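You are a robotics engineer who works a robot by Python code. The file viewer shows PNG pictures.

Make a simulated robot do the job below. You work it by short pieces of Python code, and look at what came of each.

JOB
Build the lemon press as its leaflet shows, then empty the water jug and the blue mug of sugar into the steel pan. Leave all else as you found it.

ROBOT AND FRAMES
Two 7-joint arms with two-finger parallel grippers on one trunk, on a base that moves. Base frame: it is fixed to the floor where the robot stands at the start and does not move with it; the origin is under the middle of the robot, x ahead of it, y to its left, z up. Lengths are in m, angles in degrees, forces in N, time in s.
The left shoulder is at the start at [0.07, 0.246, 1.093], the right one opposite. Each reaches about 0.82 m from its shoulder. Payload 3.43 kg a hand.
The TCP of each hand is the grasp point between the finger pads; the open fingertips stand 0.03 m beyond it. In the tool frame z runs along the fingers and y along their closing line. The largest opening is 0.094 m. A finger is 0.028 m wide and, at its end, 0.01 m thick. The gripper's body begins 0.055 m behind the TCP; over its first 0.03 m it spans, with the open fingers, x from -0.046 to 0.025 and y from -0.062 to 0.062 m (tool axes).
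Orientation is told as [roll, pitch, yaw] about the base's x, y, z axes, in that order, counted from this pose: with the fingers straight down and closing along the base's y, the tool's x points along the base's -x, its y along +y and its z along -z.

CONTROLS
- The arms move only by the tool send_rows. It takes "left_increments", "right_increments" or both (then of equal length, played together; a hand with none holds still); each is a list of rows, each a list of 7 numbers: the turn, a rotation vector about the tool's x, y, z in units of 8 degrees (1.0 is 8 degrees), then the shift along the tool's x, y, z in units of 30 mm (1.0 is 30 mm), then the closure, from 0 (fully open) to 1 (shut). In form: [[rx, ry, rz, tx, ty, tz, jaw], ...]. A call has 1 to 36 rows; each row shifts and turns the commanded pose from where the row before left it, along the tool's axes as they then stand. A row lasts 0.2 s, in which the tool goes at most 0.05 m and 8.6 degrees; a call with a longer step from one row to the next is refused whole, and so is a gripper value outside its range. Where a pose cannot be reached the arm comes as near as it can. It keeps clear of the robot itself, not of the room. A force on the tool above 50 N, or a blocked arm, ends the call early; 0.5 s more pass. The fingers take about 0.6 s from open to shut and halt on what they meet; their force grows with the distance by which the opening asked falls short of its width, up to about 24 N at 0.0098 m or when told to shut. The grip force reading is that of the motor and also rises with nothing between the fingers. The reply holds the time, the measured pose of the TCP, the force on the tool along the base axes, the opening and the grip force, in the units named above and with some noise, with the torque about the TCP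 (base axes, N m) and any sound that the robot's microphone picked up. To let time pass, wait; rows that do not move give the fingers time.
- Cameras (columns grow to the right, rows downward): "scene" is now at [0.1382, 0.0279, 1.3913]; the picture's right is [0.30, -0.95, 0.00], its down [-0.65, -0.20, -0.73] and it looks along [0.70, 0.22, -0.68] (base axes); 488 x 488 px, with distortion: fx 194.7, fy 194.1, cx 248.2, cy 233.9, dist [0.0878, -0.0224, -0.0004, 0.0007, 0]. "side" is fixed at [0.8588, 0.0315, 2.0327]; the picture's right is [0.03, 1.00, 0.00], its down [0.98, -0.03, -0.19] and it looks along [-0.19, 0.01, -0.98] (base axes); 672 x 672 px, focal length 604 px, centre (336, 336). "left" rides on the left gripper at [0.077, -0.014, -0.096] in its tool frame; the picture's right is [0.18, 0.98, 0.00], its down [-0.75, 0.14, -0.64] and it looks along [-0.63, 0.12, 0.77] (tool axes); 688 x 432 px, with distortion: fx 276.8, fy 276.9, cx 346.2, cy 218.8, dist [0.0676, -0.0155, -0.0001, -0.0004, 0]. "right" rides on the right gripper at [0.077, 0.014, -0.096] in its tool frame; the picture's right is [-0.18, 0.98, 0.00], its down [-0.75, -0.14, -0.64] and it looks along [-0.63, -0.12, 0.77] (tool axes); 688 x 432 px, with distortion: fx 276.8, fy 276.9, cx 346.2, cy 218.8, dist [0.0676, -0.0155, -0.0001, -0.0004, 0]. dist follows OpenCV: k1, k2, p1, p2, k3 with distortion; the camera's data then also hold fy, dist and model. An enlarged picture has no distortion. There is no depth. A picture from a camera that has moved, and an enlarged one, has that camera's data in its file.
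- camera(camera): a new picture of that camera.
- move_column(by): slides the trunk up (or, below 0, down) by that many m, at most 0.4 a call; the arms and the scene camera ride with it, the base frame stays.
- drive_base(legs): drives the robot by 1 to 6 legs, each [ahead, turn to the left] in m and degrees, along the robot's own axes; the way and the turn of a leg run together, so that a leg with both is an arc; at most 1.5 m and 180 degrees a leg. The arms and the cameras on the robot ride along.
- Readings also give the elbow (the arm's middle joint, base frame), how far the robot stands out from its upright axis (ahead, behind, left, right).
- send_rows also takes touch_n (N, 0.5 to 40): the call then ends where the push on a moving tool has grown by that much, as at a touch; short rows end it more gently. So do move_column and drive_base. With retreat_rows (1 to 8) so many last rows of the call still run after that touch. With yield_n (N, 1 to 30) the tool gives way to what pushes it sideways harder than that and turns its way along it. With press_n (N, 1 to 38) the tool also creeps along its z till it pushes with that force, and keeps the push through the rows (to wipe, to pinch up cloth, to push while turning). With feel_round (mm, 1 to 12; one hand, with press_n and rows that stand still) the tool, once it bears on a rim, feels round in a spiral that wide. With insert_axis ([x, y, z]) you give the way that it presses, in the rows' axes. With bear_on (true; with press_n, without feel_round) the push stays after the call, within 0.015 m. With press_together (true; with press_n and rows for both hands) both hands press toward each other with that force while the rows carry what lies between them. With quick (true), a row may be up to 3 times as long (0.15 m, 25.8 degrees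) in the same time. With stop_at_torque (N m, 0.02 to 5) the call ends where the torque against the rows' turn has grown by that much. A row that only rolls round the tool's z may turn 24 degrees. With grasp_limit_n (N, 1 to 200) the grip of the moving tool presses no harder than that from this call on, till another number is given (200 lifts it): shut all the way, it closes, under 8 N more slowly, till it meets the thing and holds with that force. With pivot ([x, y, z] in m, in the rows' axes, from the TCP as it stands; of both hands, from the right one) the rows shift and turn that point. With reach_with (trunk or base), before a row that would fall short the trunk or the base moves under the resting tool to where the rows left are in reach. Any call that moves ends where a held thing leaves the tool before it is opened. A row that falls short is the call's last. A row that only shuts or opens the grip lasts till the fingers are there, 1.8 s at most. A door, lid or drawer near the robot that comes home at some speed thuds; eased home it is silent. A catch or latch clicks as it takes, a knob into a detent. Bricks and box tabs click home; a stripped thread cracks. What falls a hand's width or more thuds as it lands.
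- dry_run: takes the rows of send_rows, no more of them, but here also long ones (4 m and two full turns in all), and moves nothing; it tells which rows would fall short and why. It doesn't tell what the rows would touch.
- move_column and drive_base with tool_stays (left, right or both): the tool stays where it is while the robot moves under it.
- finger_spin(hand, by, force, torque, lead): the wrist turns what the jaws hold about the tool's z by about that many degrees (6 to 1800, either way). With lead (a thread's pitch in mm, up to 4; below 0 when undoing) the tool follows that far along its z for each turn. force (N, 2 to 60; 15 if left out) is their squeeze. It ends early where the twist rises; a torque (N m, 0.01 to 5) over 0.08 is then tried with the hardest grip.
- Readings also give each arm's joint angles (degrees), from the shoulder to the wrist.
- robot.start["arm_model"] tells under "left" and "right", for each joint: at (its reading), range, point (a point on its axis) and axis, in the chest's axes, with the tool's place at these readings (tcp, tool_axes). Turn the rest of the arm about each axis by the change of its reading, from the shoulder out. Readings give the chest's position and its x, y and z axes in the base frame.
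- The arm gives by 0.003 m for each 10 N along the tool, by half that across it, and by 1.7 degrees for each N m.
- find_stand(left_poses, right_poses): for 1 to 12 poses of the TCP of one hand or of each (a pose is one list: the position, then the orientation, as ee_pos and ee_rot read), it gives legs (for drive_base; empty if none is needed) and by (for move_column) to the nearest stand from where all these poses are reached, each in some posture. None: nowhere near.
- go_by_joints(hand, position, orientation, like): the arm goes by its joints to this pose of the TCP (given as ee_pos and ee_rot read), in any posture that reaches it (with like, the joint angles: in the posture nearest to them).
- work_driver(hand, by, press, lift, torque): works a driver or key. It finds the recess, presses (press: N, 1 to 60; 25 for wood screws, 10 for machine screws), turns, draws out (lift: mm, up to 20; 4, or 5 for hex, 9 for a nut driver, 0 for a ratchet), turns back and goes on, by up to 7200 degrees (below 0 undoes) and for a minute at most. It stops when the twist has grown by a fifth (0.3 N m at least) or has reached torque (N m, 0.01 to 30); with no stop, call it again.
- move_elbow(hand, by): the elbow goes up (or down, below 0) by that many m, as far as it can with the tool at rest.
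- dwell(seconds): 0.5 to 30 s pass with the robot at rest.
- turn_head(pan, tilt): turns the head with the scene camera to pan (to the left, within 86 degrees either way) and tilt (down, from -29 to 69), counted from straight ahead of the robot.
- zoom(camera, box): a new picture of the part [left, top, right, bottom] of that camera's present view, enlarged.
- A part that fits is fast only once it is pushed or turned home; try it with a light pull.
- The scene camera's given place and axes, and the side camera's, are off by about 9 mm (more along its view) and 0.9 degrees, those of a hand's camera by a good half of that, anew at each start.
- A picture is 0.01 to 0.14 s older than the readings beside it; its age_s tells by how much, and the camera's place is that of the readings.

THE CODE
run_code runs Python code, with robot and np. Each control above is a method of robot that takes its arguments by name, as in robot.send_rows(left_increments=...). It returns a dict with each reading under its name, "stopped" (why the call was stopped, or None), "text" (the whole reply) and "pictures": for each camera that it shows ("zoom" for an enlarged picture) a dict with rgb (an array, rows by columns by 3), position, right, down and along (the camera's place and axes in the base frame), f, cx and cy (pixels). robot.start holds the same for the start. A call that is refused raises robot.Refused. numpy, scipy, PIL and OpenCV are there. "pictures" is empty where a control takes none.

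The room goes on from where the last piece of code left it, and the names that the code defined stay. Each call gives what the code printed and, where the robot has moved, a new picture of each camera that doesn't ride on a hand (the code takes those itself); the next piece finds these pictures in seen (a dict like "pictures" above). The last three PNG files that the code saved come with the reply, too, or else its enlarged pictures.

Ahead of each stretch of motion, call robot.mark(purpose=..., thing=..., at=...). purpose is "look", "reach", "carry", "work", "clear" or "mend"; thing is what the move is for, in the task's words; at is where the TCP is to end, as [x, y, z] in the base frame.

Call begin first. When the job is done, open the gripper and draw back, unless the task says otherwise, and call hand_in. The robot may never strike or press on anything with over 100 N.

Request:
begin()

```text
The code runs in /workdir/runs/start0.
clock: 0.0
left_ee_pos: [0.2648, 0.5569, 0.9979]
left_ee_rot: [0.0, -0.1, -0.1]
left_force: [0.1, -0.5, -0.3]
left_wrist_torque: [0.0, 0.0, 0.01]
left_width: 0.0939
left_grip_force: 0.1
left_joint angles: [152.3, -1.8, -68.0, 116.9, 50.1, -67.9, -64.8]
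left_elbow: [0.2151, 0.2643, 1.3446]
right_ee_pos: [0.3487, -0.0825, 1.0235]
right_ee_rot: [0.1, 0.0, 0.0]
right_force: [-0.6, -1.3, -0.1]
right_wrist_torque: [0.03, -0.01, -0.05]
right_width: 0.0941
right_grip_force: 0.1
right_joint angles: [169.6, 14.0, 38.3, 124.7, -2.4, -67.3, 67.0]
right_elbow: [0.1434, -0.2982, 1.3695]
trunk travel left (down, up): [-0.673, 0.167]
robot x, y, heading: [0.0001, 0.0035, 0.1]
stands out: [0.406, 0.272, 0.619, 0.369]
chest position: [-0.0, 0.0011, 1.0924]
chest axes: [[1.0, 0.0, -0.0001], [0.0, 1.0, -0.0001], [0.0001, 0.0001, 1.0]]
head pan, tilt: [17.5, 42.8]
at 0 s; pictures: scene, side
```

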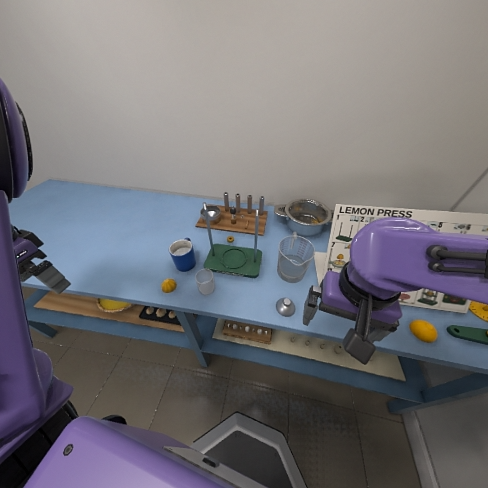

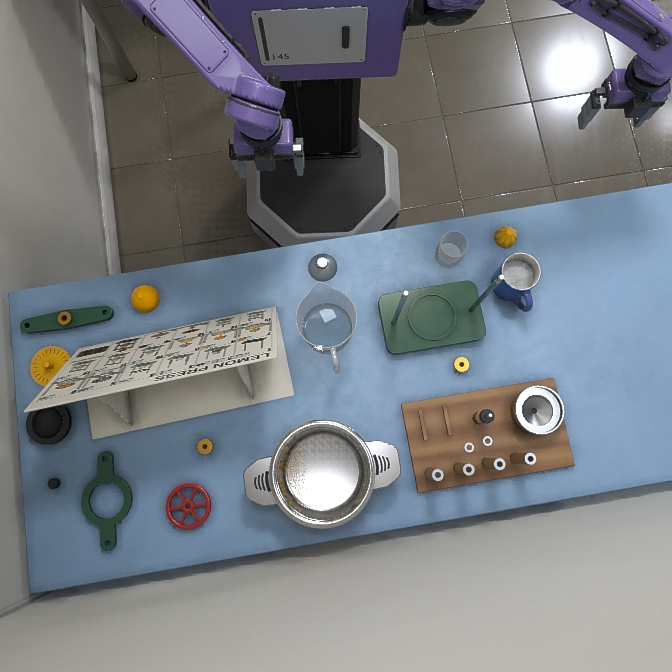

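```python
from PIL import Image
import os
print(robot.start.keys())
def save(p,name): Image.fromarray(p['rgb'] if isinstance(p,dict) else p).save(name)
def Z(cam,box,name=None):
    r=robot.zoom(camera=cam,box=box)
    p=r['pictures']['zoom']
    if name: save(p,name)
    return p
p=Z('scene',[318,185,488,335],'z1.png'); print(p['rgb'].shape,{k:v for k,v in p.items() if k!='rgb'})
p=Z('side',[10,280,310,440],'z2.png'); print(p['rgb'].shape)
p=Z('scene',[150,170,340,330],'z3.png')
print(robot.start['arm_model'])
```

```text
dict_keys(['stopped', 'text', 'clock', 'left_ee_pos', 'left_ee_rot', 'left_force', 'left_wrist_torque', 'left_width', 'left_grip_force', 'left_joint angles', 'left_elbow', 'right_ee_pos', 'right_ee_rot', 'right_force', 'right_wrist_torque', 'right_width', 'right_grip_force', 'right_joint angles', 'right_elbow', 'trunk travel left (down, up)', 'robot x, y, heading', 'stands out', 'chest position', 'chest axes', 'head pan, tilt', 'pictures', 'arm_model'])
(488, 488, 3) {'position': array([0.1382, 0.0279, 1.3913]), 'right': array([ 3.000e-01, -9.539e-01,  1.000e-04]), 'down': array([-0.6483, -0.204 , -0.7336]), 'along': array([ 0.6998,  0.22  , -0.6796]), 'f': 614.8, 'cx': -214.1, 'cy': 164.6, 'age_s': 0.088}
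(672, 672, 3)
{'left': {'at': [152.28, -1.83, -68.02, 116.93, 50.08, -67.86, -64.83], 'range': [[-66.0, 170.0], [-23.0, 147.0], [-147.0, 147.0], [2.0, 144.0], [-164.0, 164.0], [-164.0, 164.0], [-172.0, 172.0]], 'point': [[0.0699, 0.1769, 0.0001], [0.0699, 0.2461, 0.0001], [0.1103, 0.2434, 0.077], [0.2147, 0.2644, 0.2519], [0.2421, 0.366, 0.2163], [0.2642, 0.5572, 0.0952], [0.2642, 0.5572, 0.0402]], 'axis': [[0.0, -1.0, -0.0001], [-0.8853, -0.0001, 0.4651], [-0.4648, 0.032, -0.8848], [-0.8153, 0.3741, 0.4419], [-0.0972, -0.8408, 0.5325], [0.7835, -0.3686, 0.5003], [-0.0002, -0.0003, 1.0]], 'slides': [False, False, False, False, False, False, False], 'tcp': [0.2642, 0.5573, -0.0948], 'tool_axes': [[-1.0, 0.0002, -0.0002], [0.0002, 1.0, 0.0003], [0.0002, 0.0003, -1.0]]}, 'right': {'at': [169.6, 14.03, 38.27, 124.72, -2.37, -67.33, 66.97], 'range': [[-66.0, 170.0], [-23.0, 147.0], [-147.0, 147.0], [2.0, 144.0], [-164.0, 164.0], [-164.0, 164.0], [-172.0, 172.0]], 'point': [[0.0699, -0.1772, 0.0001], [0.0699, -0.2464, 0.0], [0.0851, -0.2675, 0.0829], [0.1443, -0.2988, 0.2765], [0.2217, -0.2269, 0.2422], [0.3485, -0.0832, 0.1197], [0.3485, -0.0832, 0.0647]], 'axis': [[0.0, -1.0, -0.0001], [0.9836, 0.0, -0.1804], [0.1751, -0.2425, 0.9542], [-0.5748, 0.7617, 0.299], [0.5573, 0.632, -0.5386], [0.7975, -0.3378, -0.4999], [0.0005, 0.0004, -1.0]], 'slides': [False, False, False, False, False, False, False], 'tcp': [0.3486, -0.0831, -0.0703], 'tool_axes': [[-1.0, -0.001, -0.0005], [-0.001, 1.0, 0.0004], [0.0005, 0.0004, -1.0]]}}
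at 0 s; pictures: z1.png, z2.png, z3.png
```

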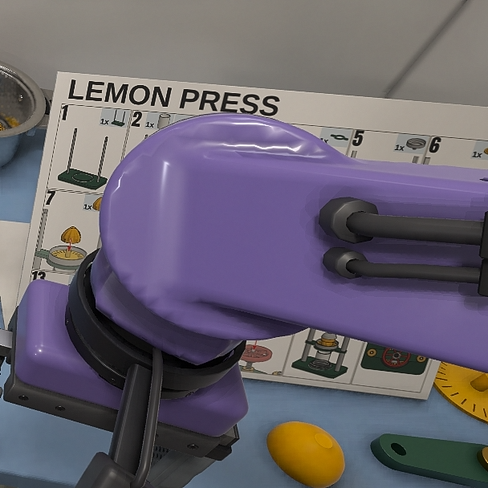

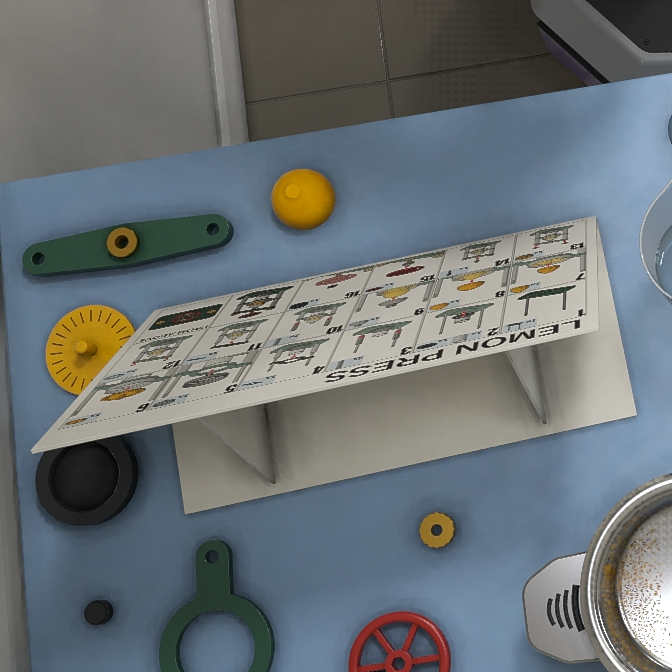

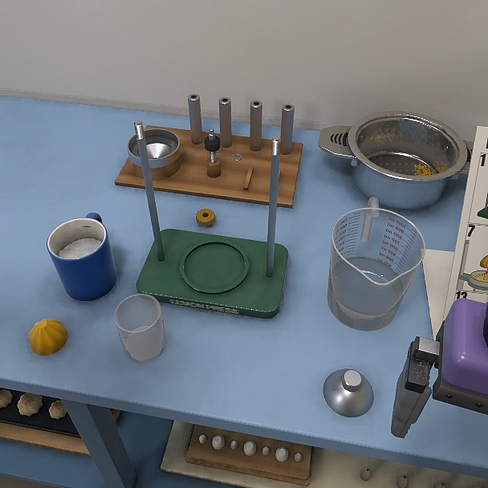

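```python
def C(cam,name=None):
    r=robot.camera(camera=cam); p=r['pictures'][cam]
    if name: save(p,name)
    return p
p=C('right','r.png'); print({k:v for k,v in p.items() if k!='rgb'})
p=C('left','l.png')
p=Z('side',[380,210,600,510],'z3.png')
```

```text
{'position': array([ 0.2709, -0.0702,  1.1187]), 'right': array([0.1829, 0.9831, 0.0017]), 'down': array([ 0.7534, -0.1413,  0.6422]), 'along': array([ 0.6316, -0.1162, -0.7665]), 'f': 276.8, 'cx': 346.2, 'cy': 218.8, 'fy': 276.9, 'dist': array([ 0.0676, -0.0155, -0.0001, -0.0004,  0.    ]), 'model': 'radial', 'age_s': 0.073}
at 0 s; pictures: r.png, l.png, z3.png
```

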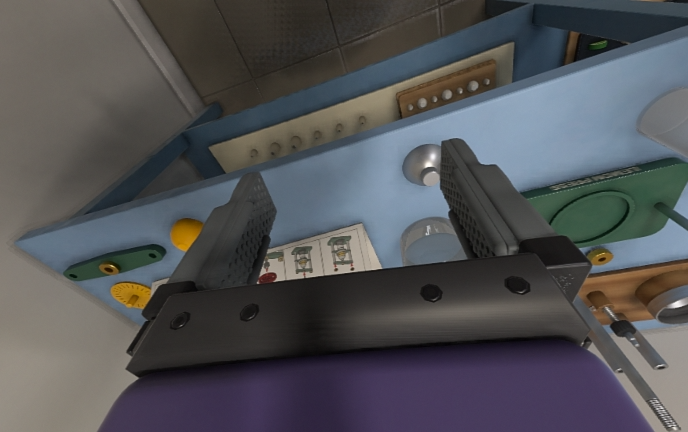

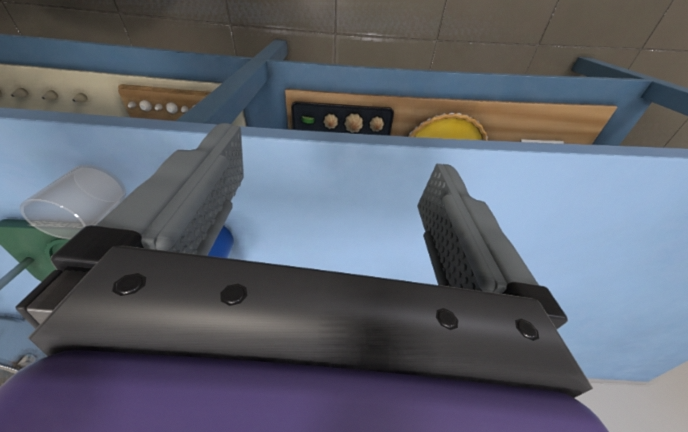

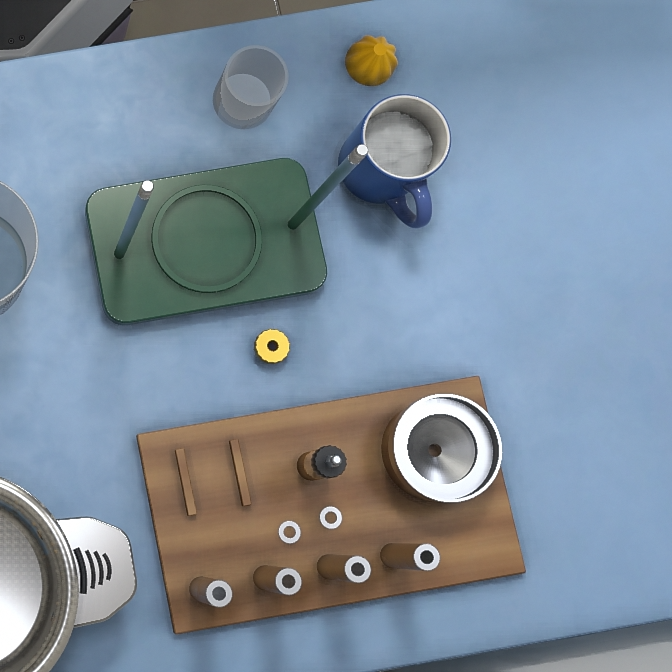

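```python
import cv2
def proj(p,P):
    P=np.atleast_2d(np.asarray(P,float))-p['position']
    x=P@p['right']/(P@p['along']); y=P@p['down']/(P@p['along'])
    if 'dist' in p:
        k1,k2,p1,p2,k3=p['dist']; r2=x*x+y*y; d=1+k1*r2+k2*r2**2+k3*r2**3
        x,y=x*d+2*p1*x*y+p2*(r2+2*x*x), y*d+p1*(r2+2*y*y)+2*p2*x*y
    return np.stack([p['f']*x+p['cx'],p.get('fy',p['f'])*y+p['cy']],1)
def ray(p,uv):
    u,v=uv
    if 'dist' in p:
        K=np.array([[p['f'],0,p['cx']],[0,p.get('fy',p['f']),p['cy']],[0,0,1.]])
        x,y=cv2.undistortPointsIter(np.array([[[u,v]]],float),K,np.array(p['dist'],float),None,None,(3,50,1e-9))[0,0]
    else: x,y=(u-p['cx'])/p['f'],(v-p['cy'])/p['f']
    d=p['along']+x*p['right']+y*p['down']
    return np.array(p['position'],float),d/np.linalg.norm(d)
def onz(p,uv,z):
    o,d=ray(p,uv); return o+d*(z-o[2])/d[2]
def tri(*obs):
    A=np.zeros((3,3));b=np.zeros(3);R=[]
    for p,uv in obs:
        o,d=ray(p,uv);M=np.eye(3)-np.outer(d,d);A+=M;b+=M@o;R.append((o,M))
    X=np.linalg.solve(A,b)
    return X,[round(float(np.linalg.norm(M@(X-o))),4) for o,M in R]
side=robot.start['pictures']['side']; scene0=robot.start['pictures']['scene']
# mosaic side at 6x
def mosaic(cam,box,base,k=6):
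    W=base['rgb'].shape[1]; s=W//k
    l,t,r,b=box
    out=np.zeros(((b-t)*k,(r-l)*k,3),np.uint8)
    for y in range(t,b,s):
        for x in range(l,r,s):
            p=Z(cam,[x,y,x+s,y+s])
            im=p['rgb']
            h=min(im.shape[0],out.shape[0]-(y-t)*k); w=min(im.shape[1],out.shape[1]-(x-l)*k)
            out[(y-t)*k:(y-t)*k+h,(x-l)*k:(x-l)*k+w]=im[:h,:w]
    return out
m=mosaic('side',[20,300,356,412],side)
src=(np.array([[596,330],[33,452],[156,308],[595,216]])*300/672+[10,280]-[20,300])*6
H=cv2.getPerspectiveTransform(src.astype('f4'),np.array([[0,0],[1800,0],[1800,1100],[0,1100]],'f4'))
w=cv2.warpPerspective(m,H,(1800,1100),flags=cv2.INTER_CUBIC)
save(w,'leaf.png')
```

```text
at 0 s; pictures: leaf.png
```

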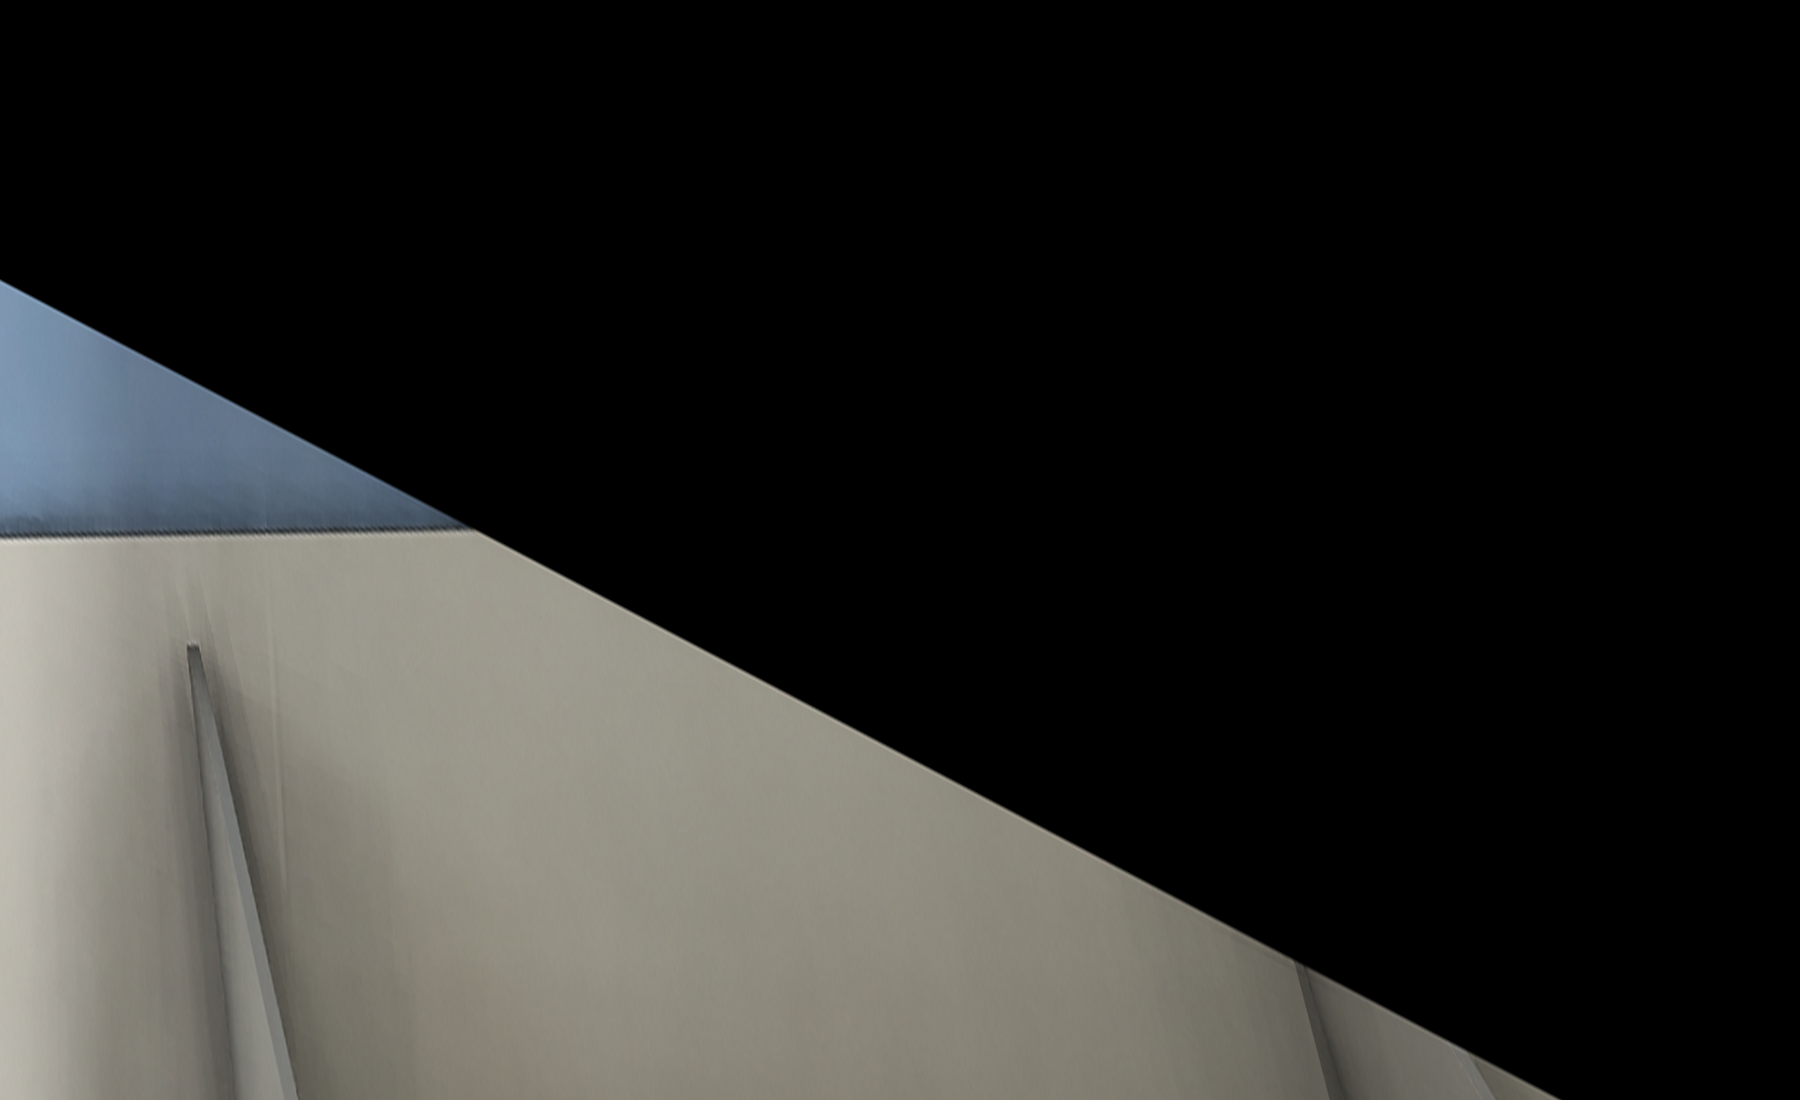

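```python
src=(np.array([[596,330],[33,452],[156,308],[595,216]])*300/672+[10,210]-[20,300])*6
H=cv2.getPerspectiveTransform(src.astype('f4'),np.array([[0,0],[1800,0],[1800,1100],[0,1100]],'f4'))
w=cv2.warpPerspective(m,H,(1800,1100),flags=cv2.INTER_CUBIC)
save(w,'leaf.png')
```

```text
at 0 s; pictures: leaf.png
```

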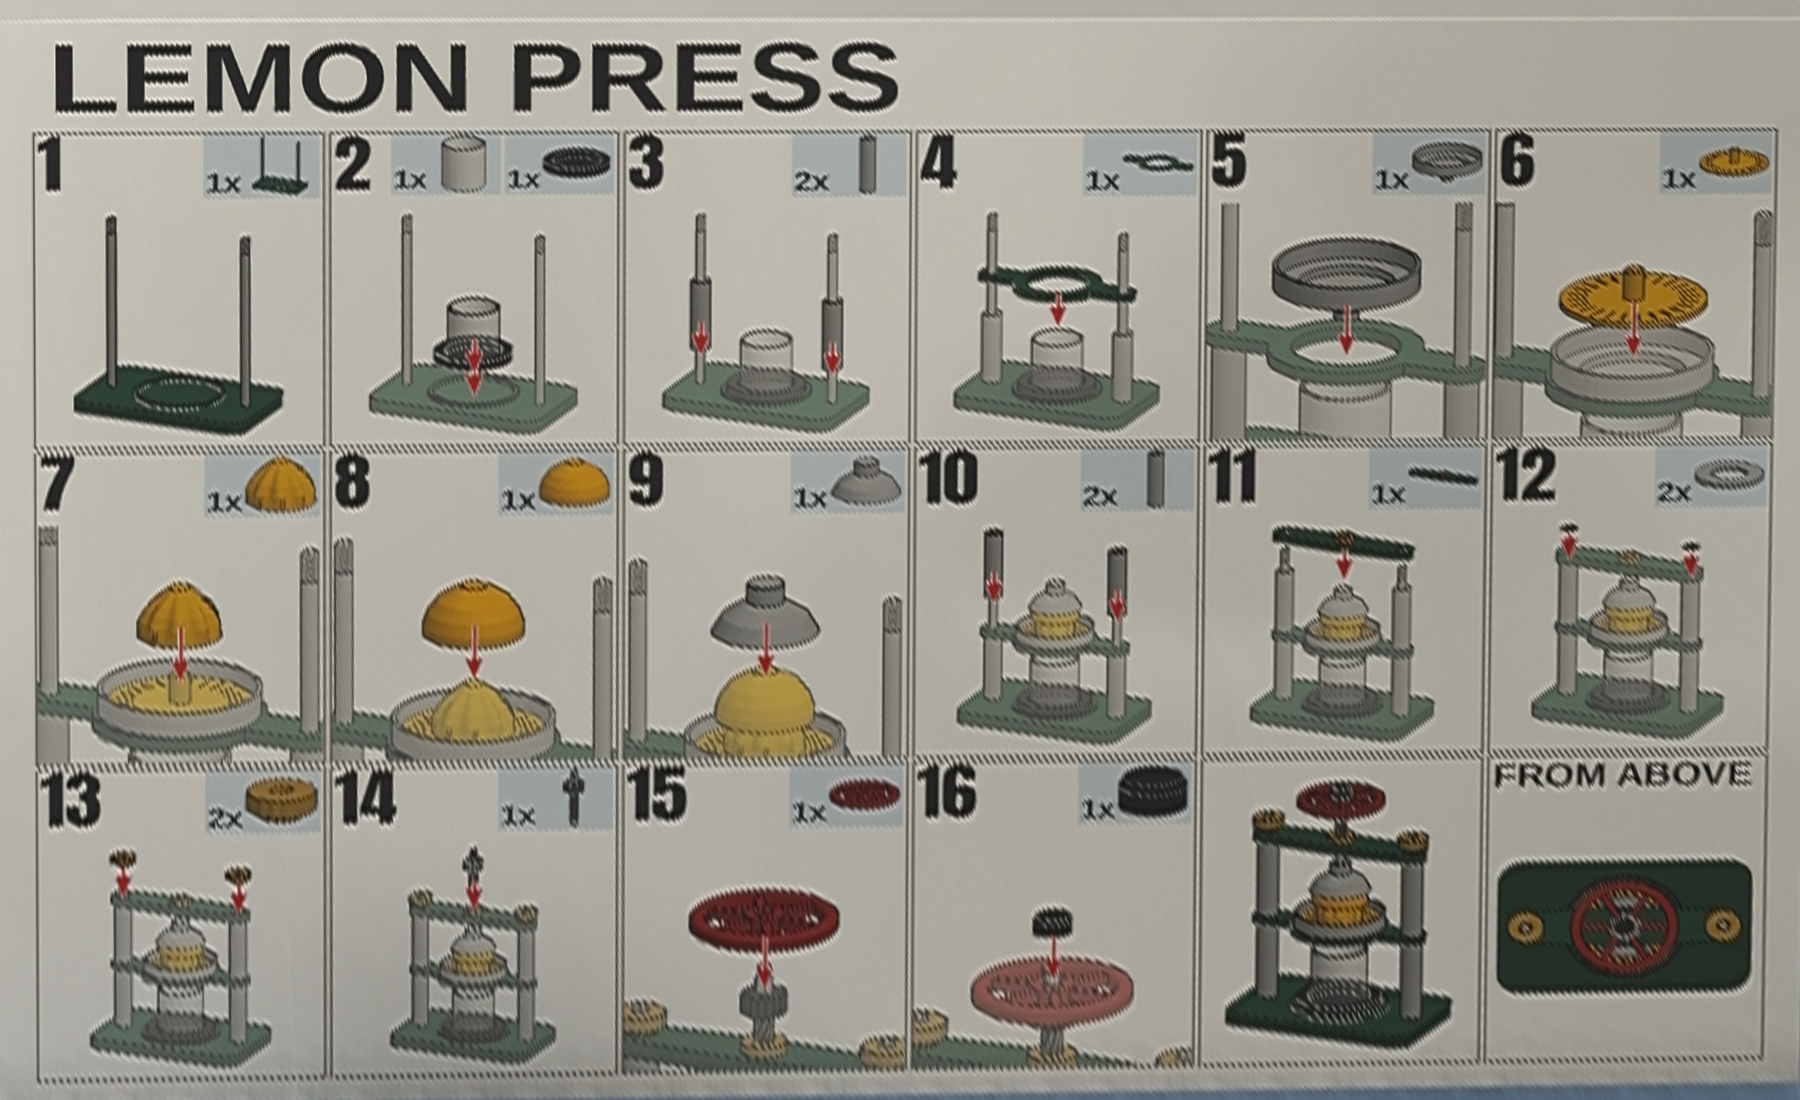

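```python
m1=mosaic('side',[396,370,620,510],side); save(m1,'a.png')
m2=mosaic('side',[0,390,224,580],side); save(m2,'b.png')
m3=mosaic('side',[0,270,224,400],side); save(m3,'c.png')
```

```text
at 0 s; pictures: a.png, b.png, c.png
```

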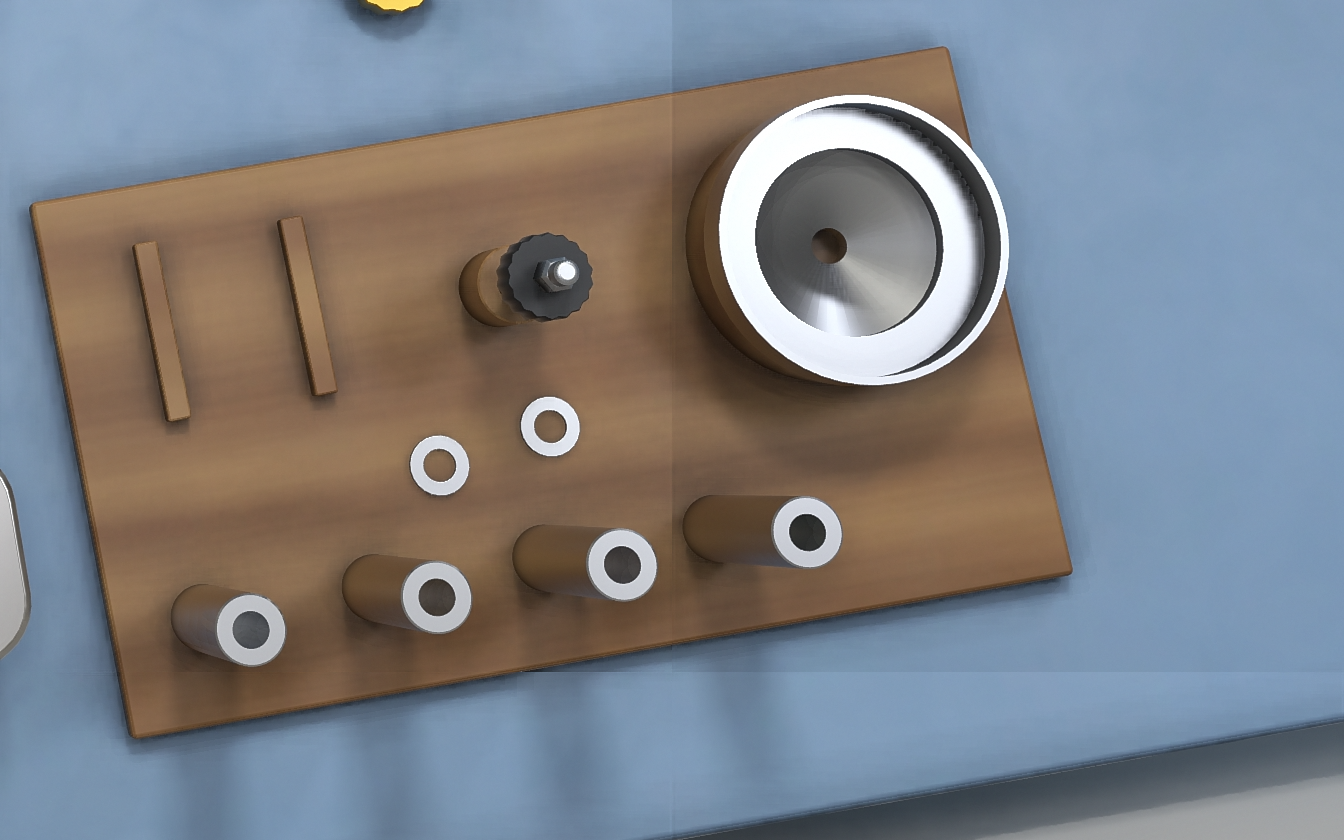

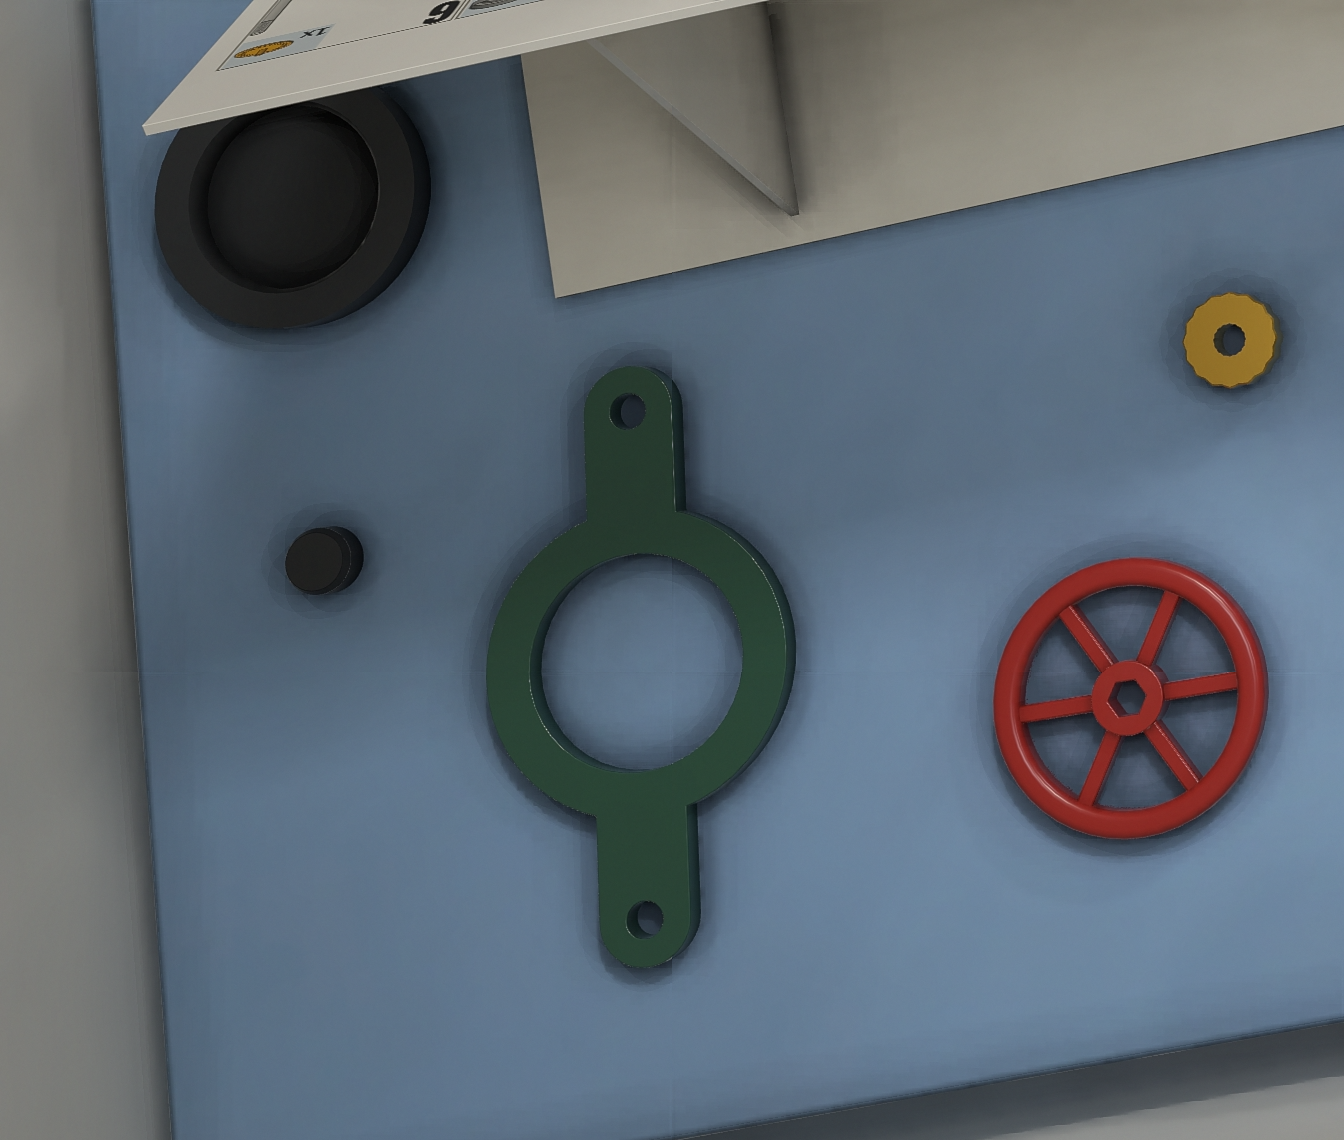

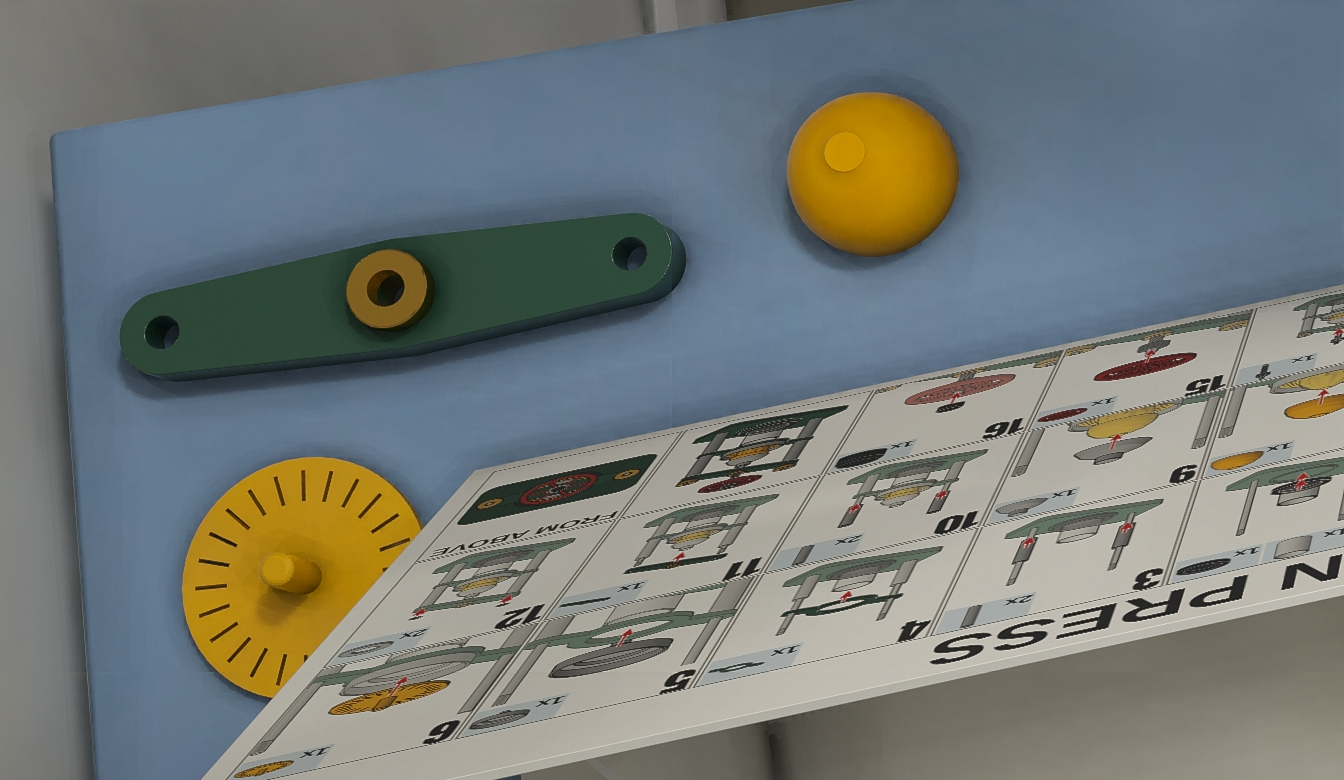

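```python
def up(p,k=2): 
    im=p['rgb'] if isinstance(p,dict) else p
    return cv2.resize(im,None,fx=k,fy=k,interpolation=cv2.INTER_CUBIC)
sA=Z('scene',[190,180,272,262]); save(up(sA),'a.png')
sB=Z('scene',[155,225,237,307]); save(up(sB),'b.png')
sC=Z('scene',[245,195,370,320]); save(up(sC),'c.png')
```

```text
at 0 s; pictures: a.png, b.png, c.png
```

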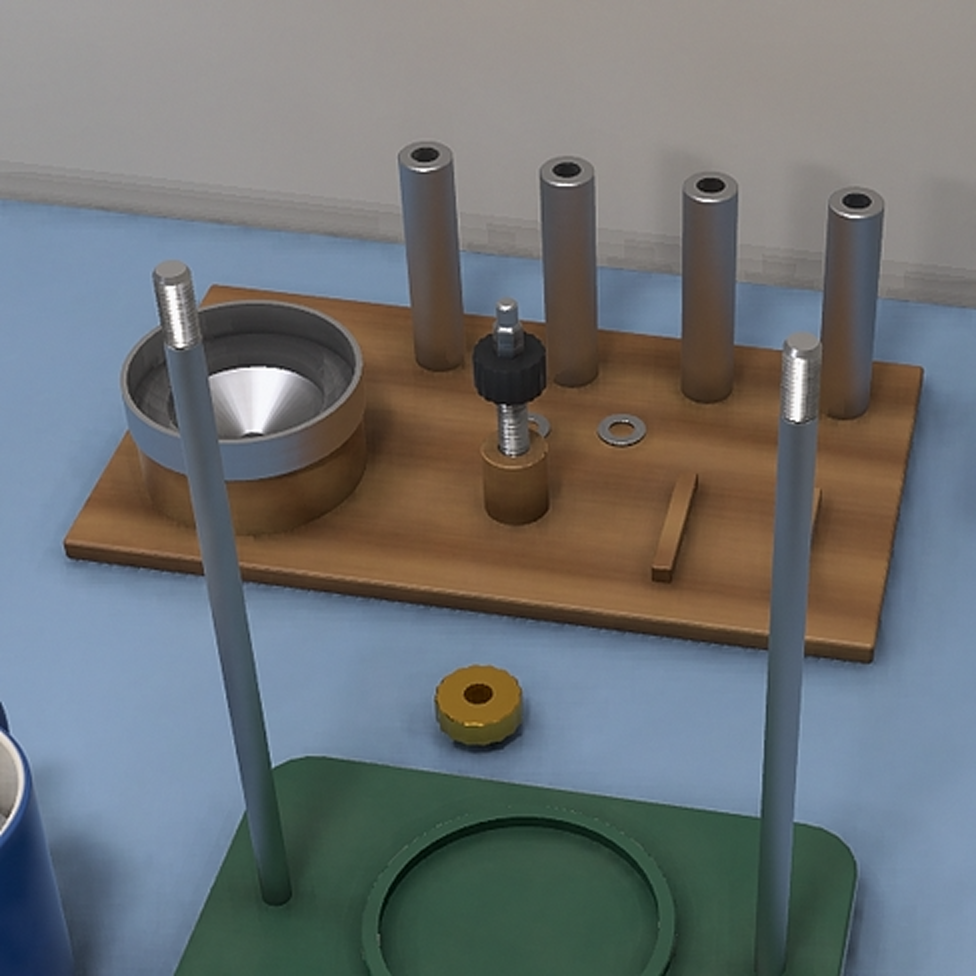

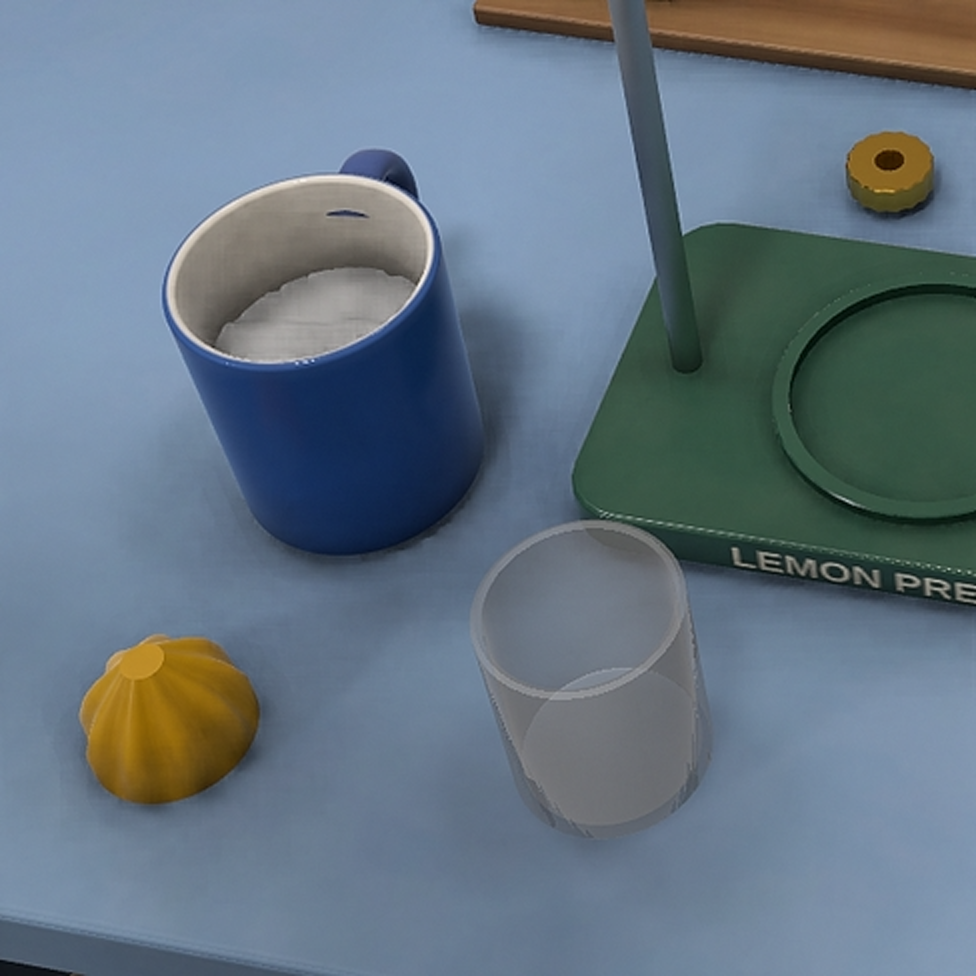

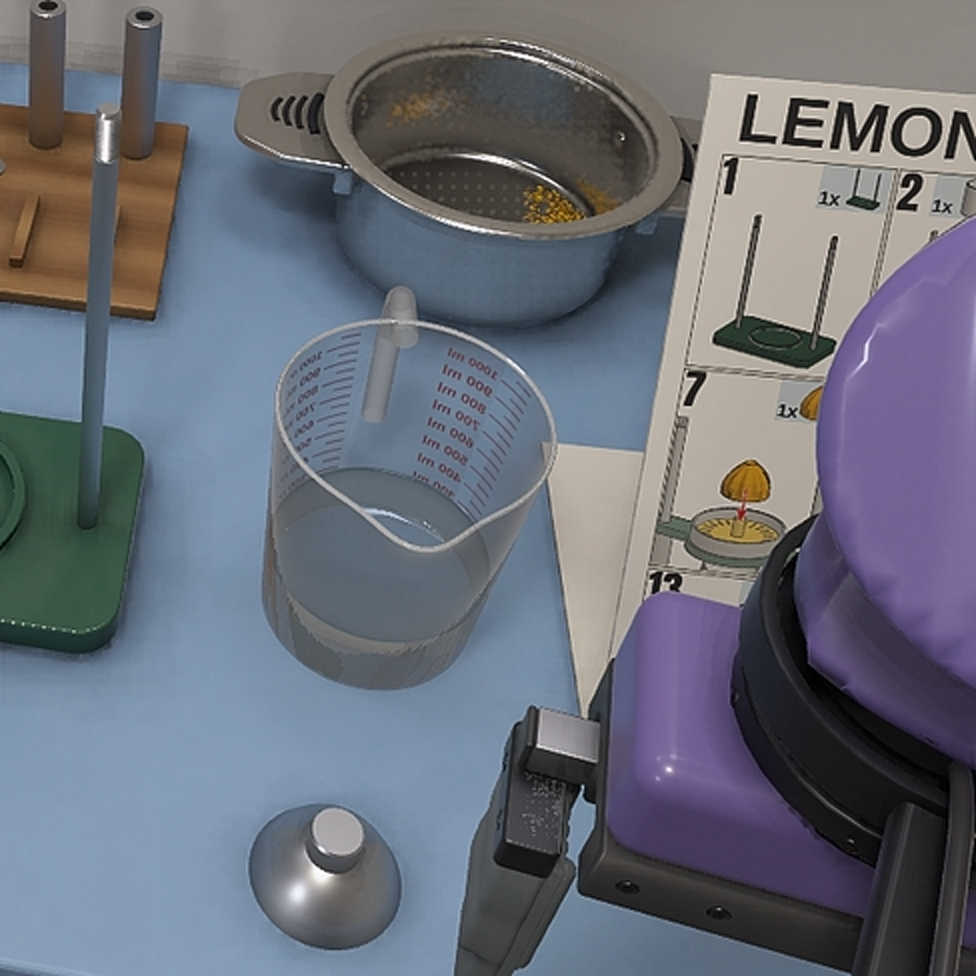

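```python
m4=mosaic('side',[370,215,550,385],side); save(m4,'a.png')
m5=mosaic('side',[240,245,410,385],side); save(m5,'b.png')
m6=mosaic('side',[235,410,410,540],side); save(m6,'c.png')
p=Z('side',[370,215,482,327]); print({k:v for k,v in p.items() if k!='rgb'}, {k:v for k,v in side.items() if k!='rgb'})
def S(o,x,y): return (side,(o[0]+x/6,o[1]+y/6))
o1=(396,370)
for n,a,b in [('s1',(251,630),(856,201)),('s2',(436,598),(711,185)),('s3',(622,565),(567,170)),('s4',(807,532),(425,154)),('w1',(439,465),(621,429)),('sp',(565,271),(506,303)),('rackNR',(32,204),(873,651)),('rackNL',(946,47),(65,541)),('rackFR',(133,738),(922,367)),('rackFL',(1072,573),(211,286))]:
    print(n,tri(S(o1,*a),(sA,np.array(b)/2)))
```

```text
{'position': array([0.8588, 0.0315, 2.0327]), 'right': array([0.027 , 0.9996, 0.    ]), 'down': array([ 0.981 , -0.0265, -0.1924]), 'along': array([-0.1923,  0.0052, -0.9813]), 'f': 3623.4, 'cx': -204.0, 'cy': 726.0, 'age_s': 0.084} {'position': array([0.8588, 0.0315, 2.0327]), 'right': array([0.027 , 0.9996, 0.    ]), 'down': array([ 0.981 , -0.0265, -0.1924]), 'along': array([-0.1923,  0.0052, -0.9813]), 'f': 603.9, 'cx': 336.0, 'cy': 336.0, 'age_s': 0.084}
s1 (array([0.90163419, 0.20848107, 0.90243741]), [0.0077, 0.0077])
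s2 (array([0.89392343, 0.26515675, 0.90378759]), [0.0077, 0.0077])
s3 (array([0.88592087, 0.32221969, 0.90489101]), [0.0076, 0.0076])
s4 (array([0.87784193, 0.37903862, 0.90656912]), [0.0074, 0.0074])
w1 (array([0.85374065, 0.29040036, 0.80685684]), [0.0071, 0.0071])
sp (array([0.79650932, 0.31328516, 0.90198376]), [0.0068, 0.0068])
rackNR (array([0.76246394, 0.16014912, 0.79964898]), [0.007, 0.007])
rackNL (array([0.72003183, 0.47235316, 0.80841986]), [0.0067, 0.0067])
rackFR (array([0.93868092, 0.18395498, 0.80239488]), [0.0077, 0.0077])
rackFL (array([0.89520591, 0.49628707, 0.8087442 ]), [0.0073, 0.0073])
at 0 s; pictures: a.png, b.png, c.png
```

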